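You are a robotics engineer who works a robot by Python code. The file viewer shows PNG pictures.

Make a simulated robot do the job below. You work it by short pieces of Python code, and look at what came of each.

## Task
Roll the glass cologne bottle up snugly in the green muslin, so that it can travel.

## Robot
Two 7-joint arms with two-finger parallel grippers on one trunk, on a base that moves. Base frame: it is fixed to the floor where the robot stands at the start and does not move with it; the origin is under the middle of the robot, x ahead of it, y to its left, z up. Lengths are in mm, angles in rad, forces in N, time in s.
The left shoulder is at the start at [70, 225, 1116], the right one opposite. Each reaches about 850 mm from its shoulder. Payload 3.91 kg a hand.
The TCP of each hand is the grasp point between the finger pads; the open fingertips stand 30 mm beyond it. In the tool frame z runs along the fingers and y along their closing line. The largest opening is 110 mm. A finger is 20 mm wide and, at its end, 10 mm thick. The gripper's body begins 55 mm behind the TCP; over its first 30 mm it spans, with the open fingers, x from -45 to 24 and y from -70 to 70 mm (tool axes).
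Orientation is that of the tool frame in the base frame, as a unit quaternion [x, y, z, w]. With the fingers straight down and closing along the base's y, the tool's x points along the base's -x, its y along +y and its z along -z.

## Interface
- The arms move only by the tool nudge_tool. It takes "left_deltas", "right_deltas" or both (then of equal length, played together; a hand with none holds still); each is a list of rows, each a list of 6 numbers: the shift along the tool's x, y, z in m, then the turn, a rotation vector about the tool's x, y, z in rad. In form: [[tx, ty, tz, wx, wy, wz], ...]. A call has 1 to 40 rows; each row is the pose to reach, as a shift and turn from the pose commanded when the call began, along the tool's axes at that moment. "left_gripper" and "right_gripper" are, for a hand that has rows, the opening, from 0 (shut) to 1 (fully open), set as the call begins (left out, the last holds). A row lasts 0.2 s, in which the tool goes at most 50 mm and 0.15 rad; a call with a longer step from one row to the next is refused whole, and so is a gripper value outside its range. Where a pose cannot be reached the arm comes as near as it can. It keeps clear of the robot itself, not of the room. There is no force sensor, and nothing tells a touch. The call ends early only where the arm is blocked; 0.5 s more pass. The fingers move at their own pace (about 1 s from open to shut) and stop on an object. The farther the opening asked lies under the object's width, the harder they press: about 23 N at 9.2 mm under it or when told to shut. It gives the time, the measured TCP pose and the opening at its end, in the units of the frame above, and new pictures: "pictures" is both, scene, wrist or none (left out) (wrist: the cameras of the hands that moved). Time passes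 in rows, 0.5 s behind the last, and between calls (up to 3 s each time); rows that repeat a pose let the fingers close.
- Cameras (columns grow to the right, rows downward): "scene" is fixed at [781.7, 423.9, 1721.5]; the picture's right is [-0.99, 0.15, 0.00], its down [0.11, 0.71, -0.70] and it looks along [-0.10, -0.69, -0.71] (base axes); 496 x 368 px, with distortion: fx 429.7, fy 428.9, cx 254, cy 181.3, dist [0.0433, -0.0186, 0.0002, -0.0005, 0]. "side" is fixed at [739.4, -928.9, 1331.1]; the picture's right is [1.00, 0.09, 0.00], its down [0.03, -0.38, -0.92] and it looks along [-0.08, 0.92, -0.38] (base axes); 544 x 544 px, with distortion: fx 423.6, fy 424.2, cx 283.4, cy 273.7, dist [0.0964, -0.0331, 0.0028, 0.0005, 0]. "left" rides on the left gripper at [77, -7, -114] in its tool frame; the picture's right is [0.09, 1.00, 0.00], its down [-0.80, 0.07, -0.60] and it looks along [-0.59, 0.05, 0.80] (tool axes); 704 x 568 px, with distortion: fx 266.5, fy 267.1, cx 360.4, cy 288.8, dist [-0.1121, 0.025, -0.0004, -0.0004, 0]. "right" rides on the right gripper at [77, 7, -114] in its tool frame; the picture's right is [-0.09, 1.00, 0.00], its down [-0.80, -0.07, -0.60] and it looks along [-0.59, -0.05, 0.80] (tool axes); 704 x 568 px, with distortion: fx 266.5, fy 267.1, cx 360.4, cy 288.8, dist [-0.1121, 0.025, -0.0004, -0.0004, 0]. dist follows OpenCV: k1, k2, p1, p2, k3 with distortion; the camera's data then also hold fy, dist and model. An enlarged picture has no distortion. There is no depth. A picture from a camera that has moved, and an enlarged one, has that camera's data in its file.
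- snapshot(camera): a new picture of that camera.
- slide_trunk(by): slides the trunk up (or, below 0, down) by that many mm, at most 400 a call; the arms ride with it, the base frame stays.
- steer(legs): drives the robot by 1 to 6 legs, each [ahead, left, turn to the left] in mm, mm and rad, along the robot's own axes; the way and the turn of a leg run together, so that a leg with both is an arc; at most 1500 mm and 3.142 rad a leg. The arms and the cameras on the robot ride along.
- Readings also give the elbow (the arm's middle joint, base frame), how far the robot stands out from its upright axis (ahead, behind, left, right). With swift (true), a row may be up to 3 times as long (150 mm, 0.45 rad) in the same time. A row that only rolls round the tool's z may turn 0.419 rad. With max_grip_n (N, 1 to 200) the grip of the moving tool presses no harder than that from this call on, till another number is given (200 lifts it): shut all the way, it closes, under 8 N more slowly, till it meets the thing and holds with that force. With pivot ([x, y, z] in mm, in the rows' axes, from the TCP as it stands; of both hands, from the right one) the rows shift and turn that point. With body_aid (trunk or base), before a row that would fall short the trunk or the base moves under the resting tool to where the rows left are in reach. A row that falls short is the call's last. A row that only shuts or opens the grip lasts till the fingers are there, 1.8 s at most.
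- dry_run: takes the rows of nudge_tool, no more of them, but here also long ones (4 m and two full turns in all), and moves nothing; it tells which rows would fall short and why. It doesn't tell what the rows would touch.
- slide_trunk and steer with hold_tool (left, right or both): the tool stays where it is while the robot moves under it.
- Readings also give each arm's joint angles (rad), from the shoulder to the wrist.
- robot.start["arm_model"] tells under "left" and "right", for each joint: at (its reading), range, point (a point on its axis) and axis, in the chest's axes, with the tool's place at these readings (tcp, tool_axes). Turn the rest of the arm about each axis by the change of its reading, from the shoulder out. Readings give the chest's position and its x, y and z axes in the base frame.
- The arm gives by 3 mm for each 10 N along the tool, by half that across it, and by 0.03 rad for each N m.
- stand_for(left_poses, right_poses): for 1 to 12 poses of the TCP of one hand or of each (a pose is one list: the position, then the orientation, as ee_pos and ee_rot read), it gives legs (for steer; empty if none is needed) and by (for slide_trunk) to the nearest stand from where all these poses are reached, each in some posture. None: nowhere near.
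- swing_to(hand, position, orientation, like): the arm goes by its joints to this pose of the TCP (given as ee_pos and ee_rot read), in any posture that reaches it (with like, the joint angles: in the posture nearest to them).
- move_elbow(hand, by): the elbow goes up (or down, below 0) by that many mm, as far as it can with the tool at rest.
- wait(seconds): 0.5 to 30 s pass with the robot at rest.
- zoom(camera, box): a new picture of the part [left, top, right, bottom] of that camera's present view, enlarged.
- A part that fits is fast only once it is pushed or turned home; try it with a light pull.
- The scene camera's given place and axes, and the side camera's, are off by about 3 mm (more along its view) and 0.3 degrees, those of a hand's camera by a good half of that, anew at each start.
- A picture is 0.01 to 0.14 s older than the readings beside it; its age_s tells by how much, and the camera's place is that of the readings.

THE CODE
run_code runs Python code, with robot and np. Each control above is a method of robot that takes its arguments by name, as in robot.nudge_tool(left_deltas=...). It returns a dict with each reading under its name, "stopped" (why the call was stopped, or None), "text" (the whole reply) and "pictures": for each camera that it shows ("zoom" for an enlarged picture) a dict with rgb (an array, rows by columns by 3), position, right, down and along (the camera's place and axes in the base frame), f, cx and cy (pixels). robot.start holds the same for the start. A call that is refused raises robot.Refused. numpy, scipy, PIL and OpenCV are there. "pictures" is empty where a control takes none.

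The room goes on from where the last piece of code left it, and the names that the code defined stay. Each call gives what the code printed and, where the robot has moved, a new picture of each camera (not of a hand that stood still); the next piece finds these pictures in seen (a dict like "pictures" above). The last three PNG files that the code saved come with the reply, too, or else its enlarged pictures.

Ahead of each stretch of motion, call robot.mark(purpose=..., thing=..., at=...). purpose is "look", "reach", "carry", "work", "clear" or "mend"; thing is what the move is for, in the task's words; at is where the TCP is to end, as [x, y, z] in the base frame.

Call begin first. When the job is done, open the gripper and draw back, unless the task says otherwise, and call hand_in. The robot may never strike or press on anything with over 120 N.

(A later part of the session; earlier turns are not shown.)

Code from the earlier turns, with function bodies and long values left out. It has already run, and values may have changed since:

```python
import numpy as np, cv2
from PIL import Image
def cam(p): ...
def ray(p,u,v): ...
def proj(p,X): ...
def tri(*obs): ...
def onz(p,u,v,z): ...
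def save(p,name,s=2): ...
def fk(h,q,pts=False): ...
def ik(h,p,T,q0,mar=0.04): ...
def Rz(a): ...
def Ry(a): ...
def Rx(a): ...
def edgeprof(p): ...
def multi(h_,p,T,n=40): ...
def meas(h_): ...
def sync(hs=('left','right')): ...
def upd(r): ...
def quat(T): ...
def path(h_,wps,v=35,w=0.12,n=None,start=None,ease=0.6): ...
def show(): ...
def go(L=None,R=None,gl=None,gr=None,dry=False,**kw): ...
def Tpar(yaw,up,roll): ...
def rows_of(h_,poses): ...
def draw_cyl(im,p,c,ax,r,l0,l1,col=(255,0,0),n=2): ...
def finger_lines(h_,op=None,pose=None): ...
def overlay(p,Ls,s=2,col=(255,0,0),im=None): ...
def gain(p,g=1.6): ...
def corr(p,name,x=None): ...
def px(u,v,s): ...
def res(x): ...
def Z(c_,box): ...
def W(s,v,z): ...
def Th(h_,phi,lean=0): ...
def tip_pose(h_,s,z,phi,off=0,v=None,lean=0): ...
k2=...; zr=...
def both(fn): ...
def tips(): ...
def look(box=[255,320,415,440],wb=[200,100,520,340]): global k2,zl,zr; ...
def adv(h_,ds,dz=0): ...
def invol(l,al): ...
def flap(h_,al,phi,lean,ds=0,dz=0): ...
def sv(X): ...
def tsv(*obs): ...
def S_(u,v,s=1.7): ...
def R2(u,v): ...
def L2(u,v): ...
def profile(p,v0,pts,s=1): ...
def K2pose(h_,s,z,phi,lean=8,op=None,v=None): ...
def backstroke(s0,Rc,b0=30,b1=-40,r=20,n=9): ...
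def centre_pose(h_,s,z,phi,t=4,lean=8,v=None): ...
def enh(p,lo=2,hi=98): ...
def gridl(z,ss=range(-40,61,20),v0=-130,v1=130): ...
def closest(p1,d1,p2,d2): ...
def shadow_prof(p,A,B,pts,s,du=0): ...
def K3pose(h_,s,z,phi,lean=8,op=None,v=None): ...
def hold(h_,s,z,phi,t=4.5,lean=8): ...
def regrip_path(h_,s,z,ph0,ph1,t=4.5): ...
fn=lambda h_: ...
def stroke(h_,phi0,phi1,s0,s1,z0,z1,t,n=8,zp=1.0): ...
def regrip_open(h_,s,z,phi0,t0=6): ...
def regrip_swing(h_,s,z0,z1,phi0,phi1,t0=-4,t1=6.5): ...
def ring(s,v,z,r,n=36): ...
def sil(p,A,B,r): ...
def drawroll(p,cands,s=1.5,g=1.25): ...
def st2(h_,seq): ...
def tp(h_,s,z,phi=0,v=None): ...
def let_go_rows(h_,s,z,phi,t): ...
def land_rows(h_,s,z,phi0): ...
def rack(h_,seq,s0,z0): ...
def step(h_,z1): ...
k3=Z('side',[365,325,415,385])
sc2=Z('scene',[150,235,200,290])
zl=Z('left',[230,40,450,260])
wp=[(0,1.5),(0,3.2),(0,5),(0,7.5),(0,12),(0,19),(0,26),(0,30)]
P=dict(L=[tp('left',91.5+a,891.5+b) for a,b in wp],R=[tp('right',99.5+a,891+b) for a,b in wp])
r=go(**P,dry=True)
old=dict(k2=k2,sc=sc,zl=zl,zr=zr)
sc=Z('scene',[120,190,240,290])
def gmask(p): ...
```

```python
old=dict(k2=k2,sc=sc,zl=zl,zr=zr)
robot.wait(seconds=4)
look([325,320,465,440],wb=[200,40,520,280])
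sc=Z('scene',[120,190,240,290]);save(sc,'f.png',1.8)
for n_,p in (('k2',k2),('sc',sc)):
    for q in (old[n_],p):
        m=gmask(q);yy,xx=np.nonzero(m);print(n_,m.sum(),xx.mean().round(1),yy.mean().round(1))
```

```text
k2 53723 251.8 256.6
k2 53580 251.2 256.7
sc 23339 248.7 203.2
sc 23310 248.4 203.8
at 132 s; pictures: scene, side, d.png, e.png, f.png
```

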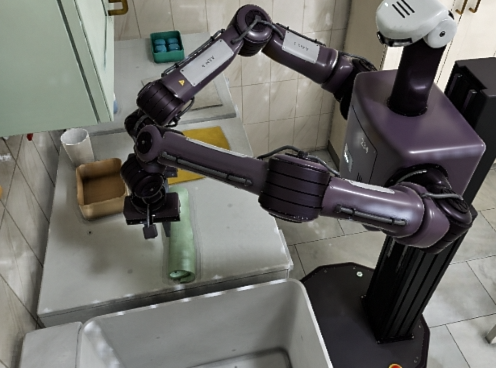

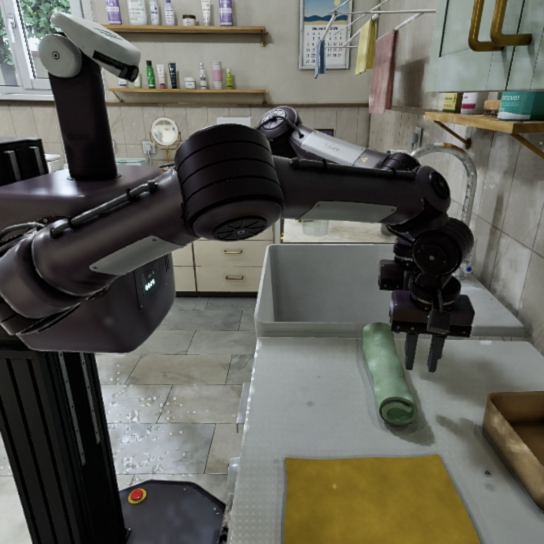

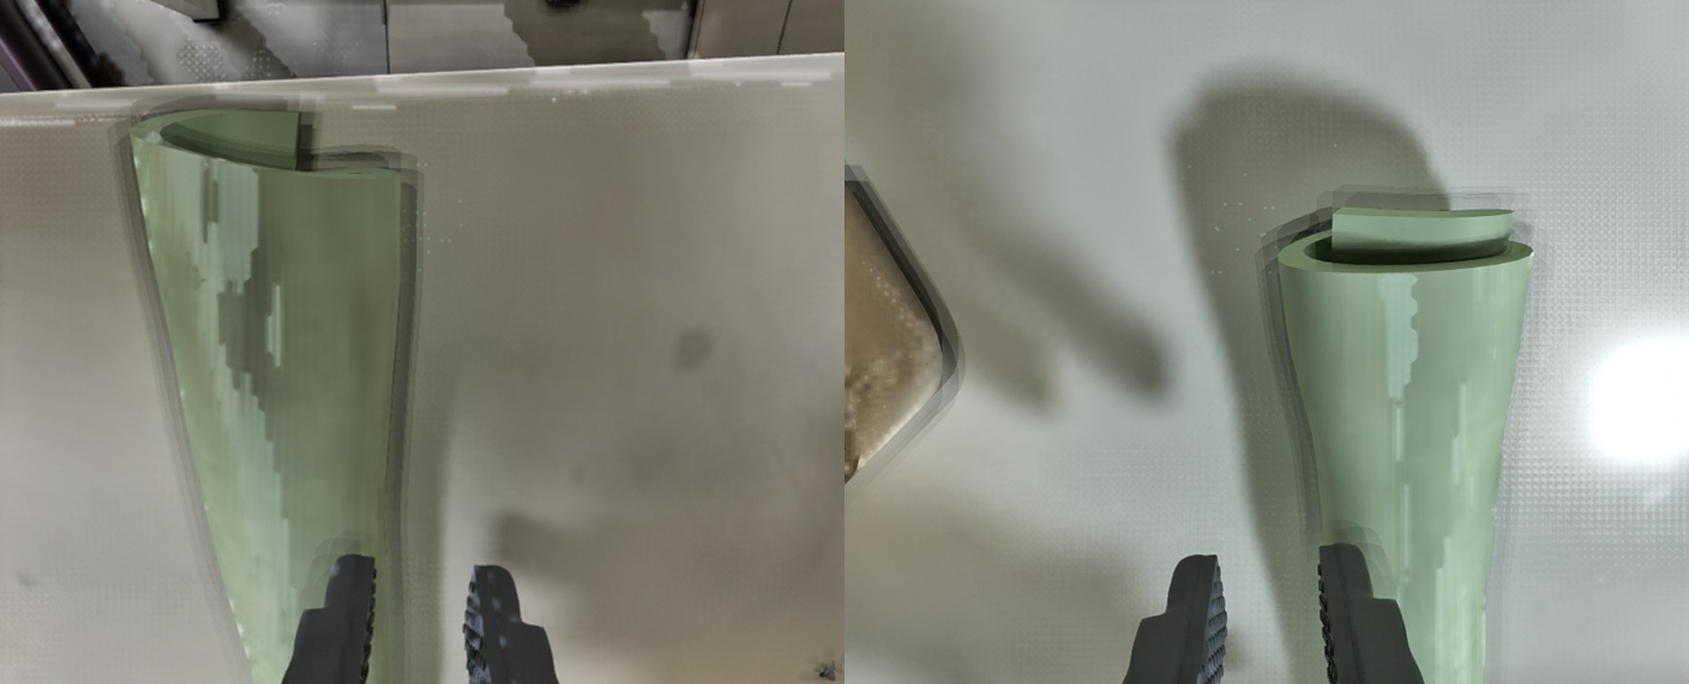

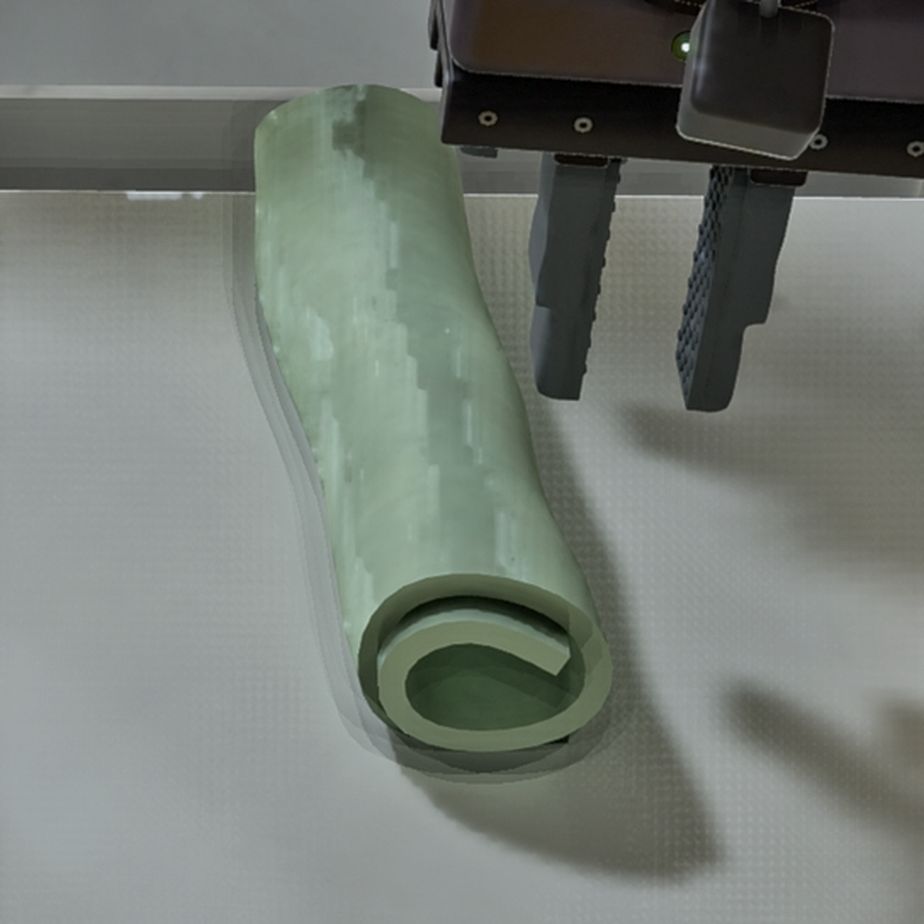

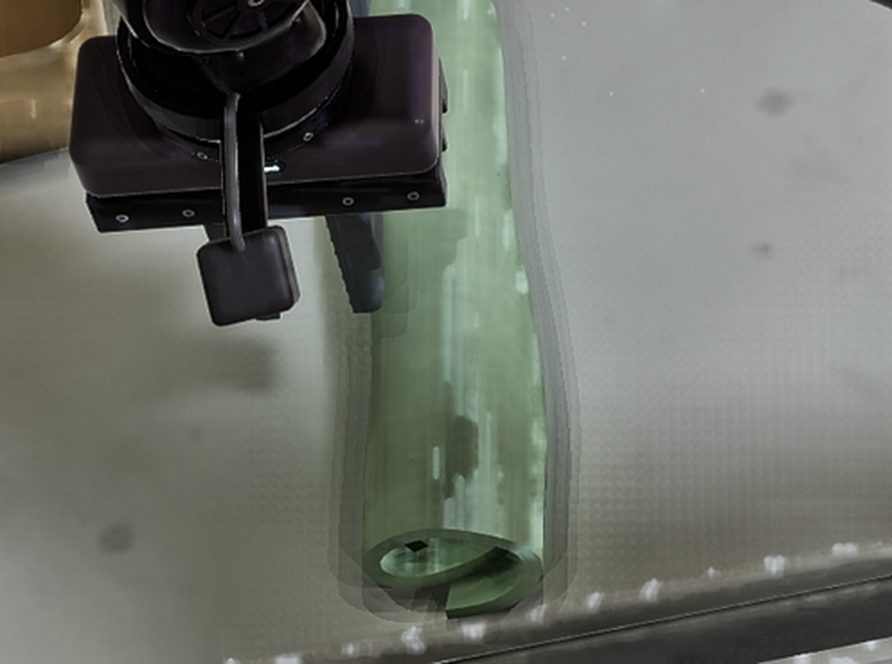

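```python
wp=[(-3,8,0),(-14,22,3),(-42,40,11),(-80,57,21),(-120,72,31),(-153,82,39),(-172,87,43),(-178,88,44)]
P=dict(L=[tp('left',91.5+a,921.5+b,v=50+c) for a,b,c in wp],R=[tp('right',99.5+a*1.04,921+b,v=-58-c) for a,b,c in wp])
r=go(**P,dry=True)
if 'every row' in r['text']:
    robot.mark(purpose='clear',thing='roll of green muslin with the cologne bottle',at=[float(x) for x in P['R'][-1][0]])
    go(**P,gl=110,gr=110)
    old=dict(k2=k2,sc=sc)
    k2=Z('side',[325,320,465,440]);save(gain(k2,1.25),'e.png',1.7)
    sc=Z('scene',[120,180,240,290]);save(sc,'f.png',1.8)
    for q in (old['k2'],k2):
        m=gmask(q);yy,xx=np.nonzero(m);print(m.sum(),xx.mean().round(1),yy.mean().round(1))
```

```text
every row is in reach
left [ 730.3 -161.4 1040.3] err [-1.  -2.9  1.1] [ 0.004 -0.001  0.001] open 109.8 q [ 2.42  0.58 -1.96  1.96 -1.24  0.71  1.37] elb [564.9, 126.1, 1309.4]
right [ 720.5 -363.1 1039.5] err [-1.4 -0.5 -0.2] [ 0.    -0.    -0.003] open 109.6 q [ 2.49  0.66 -2.01  2.04 -1.24  0.71  1.44] elb [540.9, -639.9, 1306.6]
t 134.4 chest [316.4, -248.0, 1116.3] stopped None
53580 251.2 256.7
52595 246.5 259.1
at 134 s; pictures: scene, right, left, side, e.png, f.png
```

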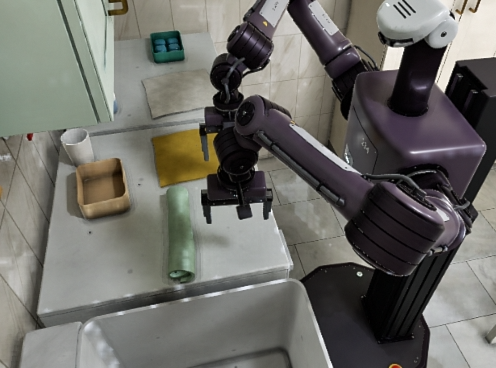

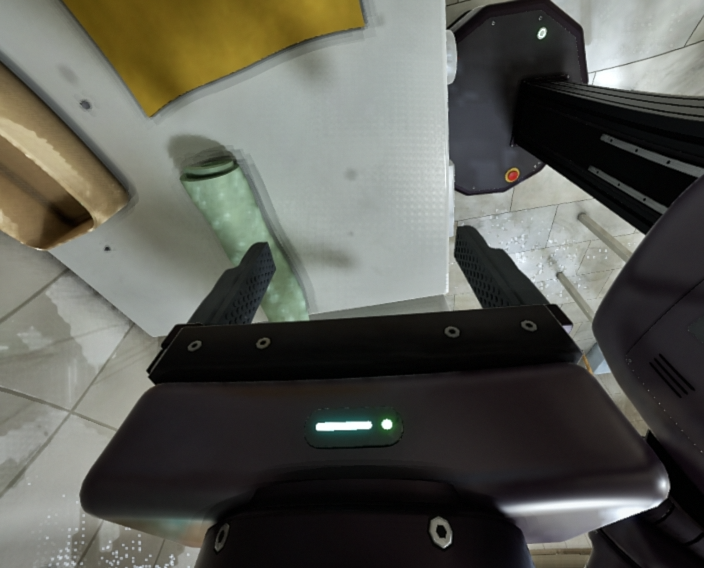

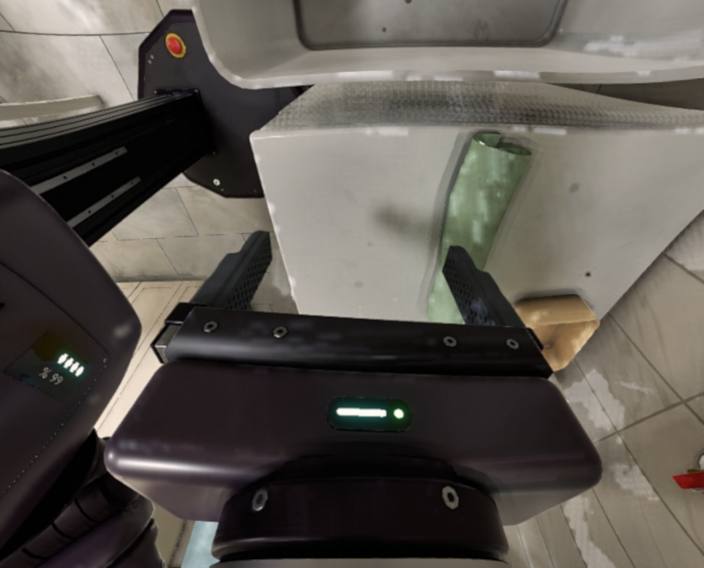

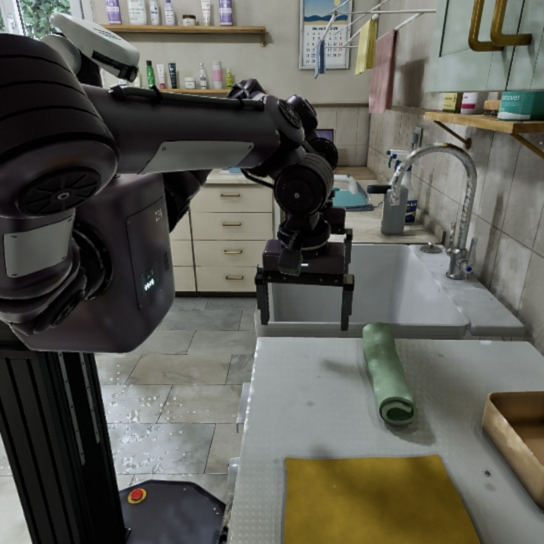

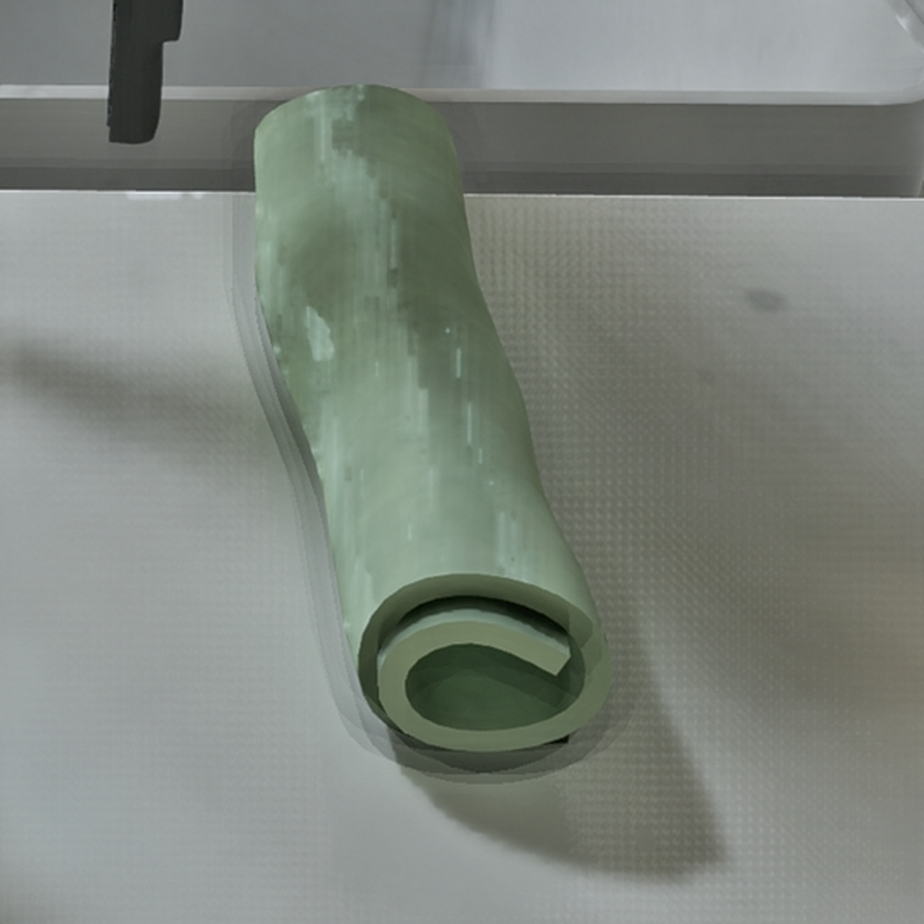

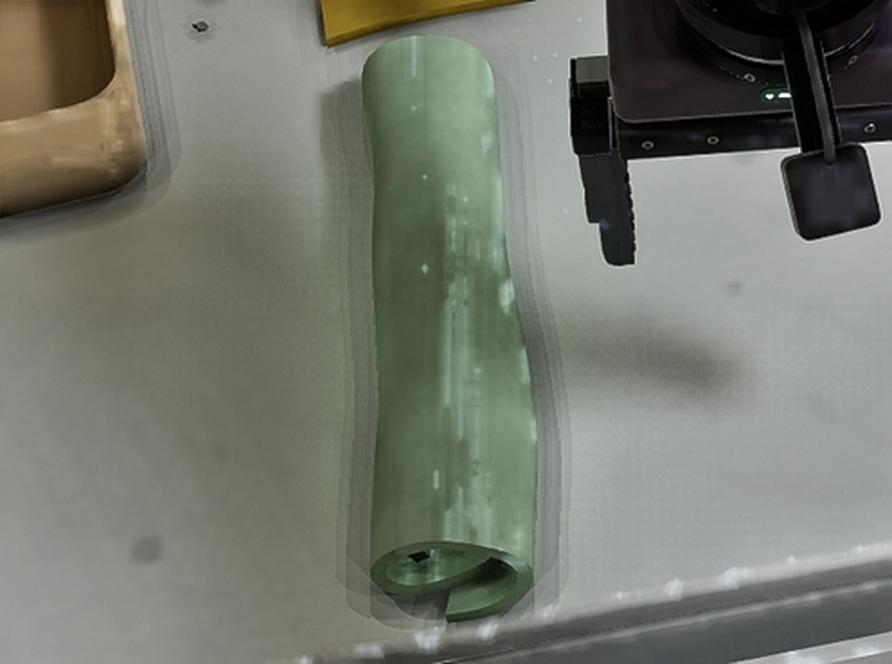

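```python
a=Z('left',[400,115,560,325]);b=Z('right',[160,130,330,325])
ia=Image.fromarray(gain(a,1.3)['rgb']);ib=Image.fromarray(gain(b,1.3)['rgb']);H=800
ia=ia.resize((int(ia.width*H/ia.height),H));ib=ib.resize((int(ib.width*H/ib.height),H))
save(np.hstack([np.array(ia),np.array(ib)]),'d.png',1)
s3=Z('scene',[160,255,205,292]);save(gain(s3,1.6),'f.png',1.8)
```

```text
at 134 s; pictures: d.png, f.png
```

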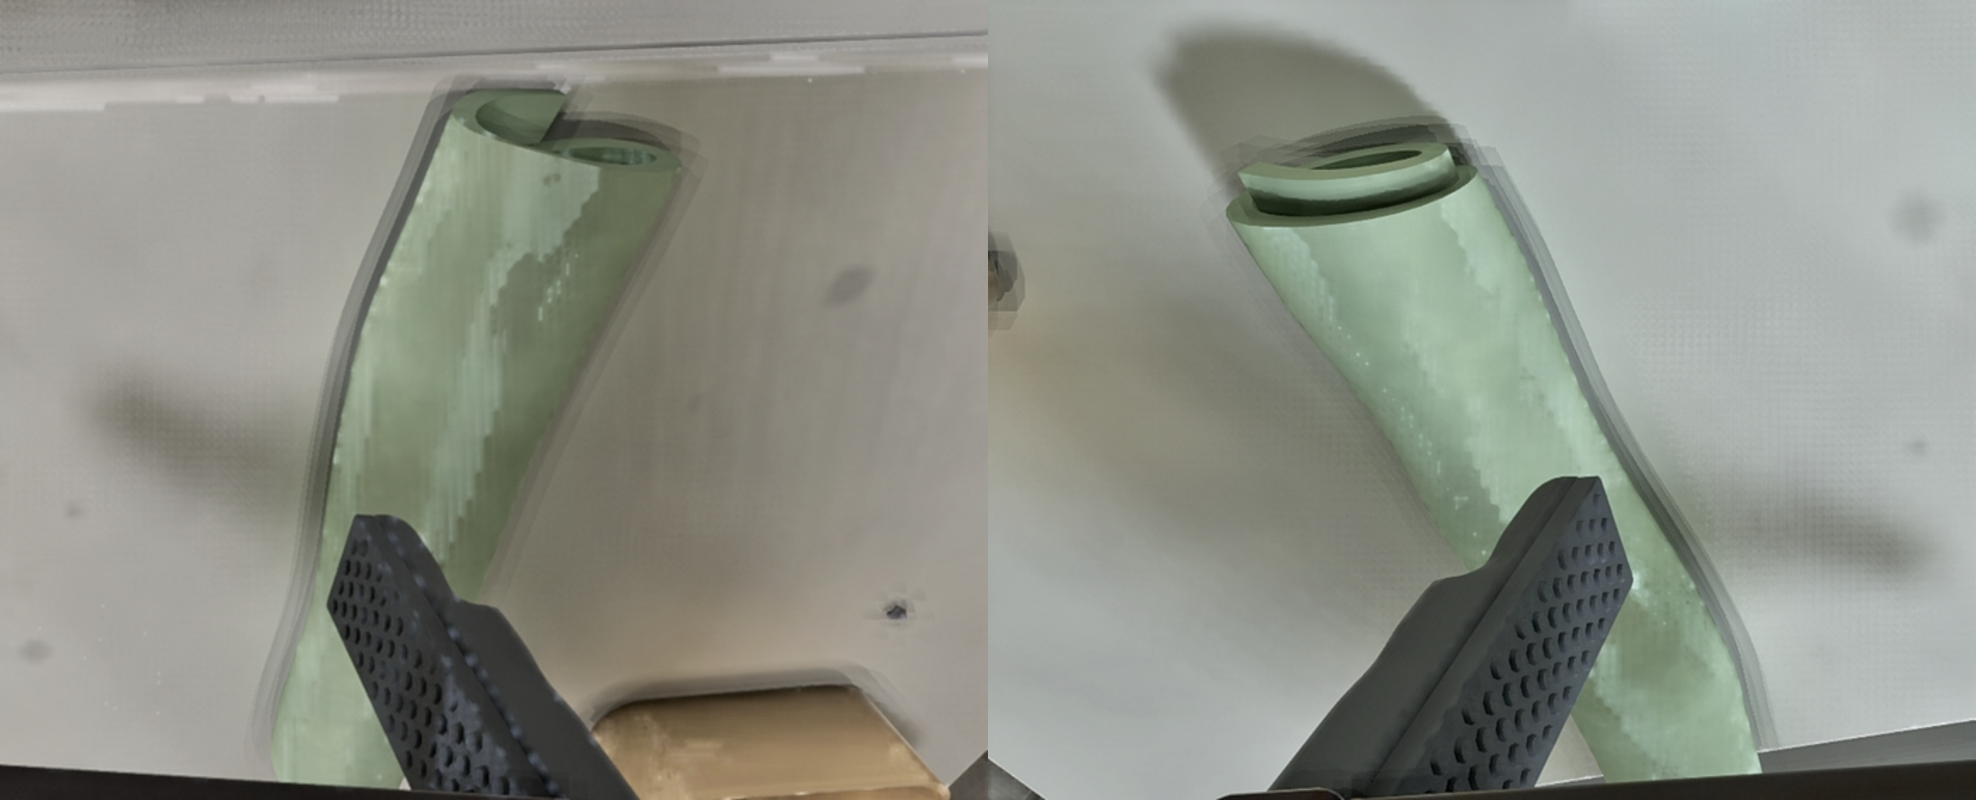

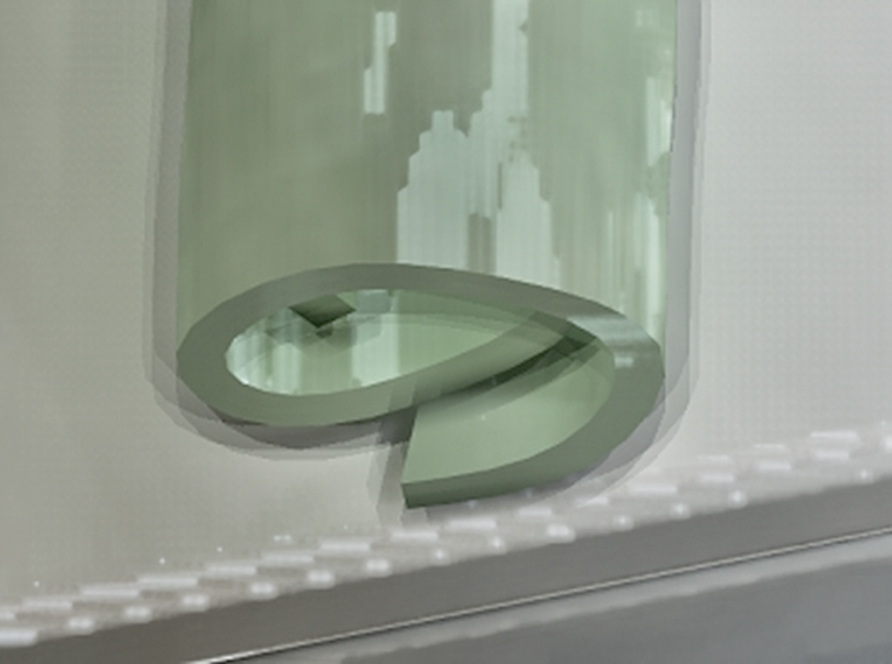

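Request:
hand_in()

```text
Handed in.
```

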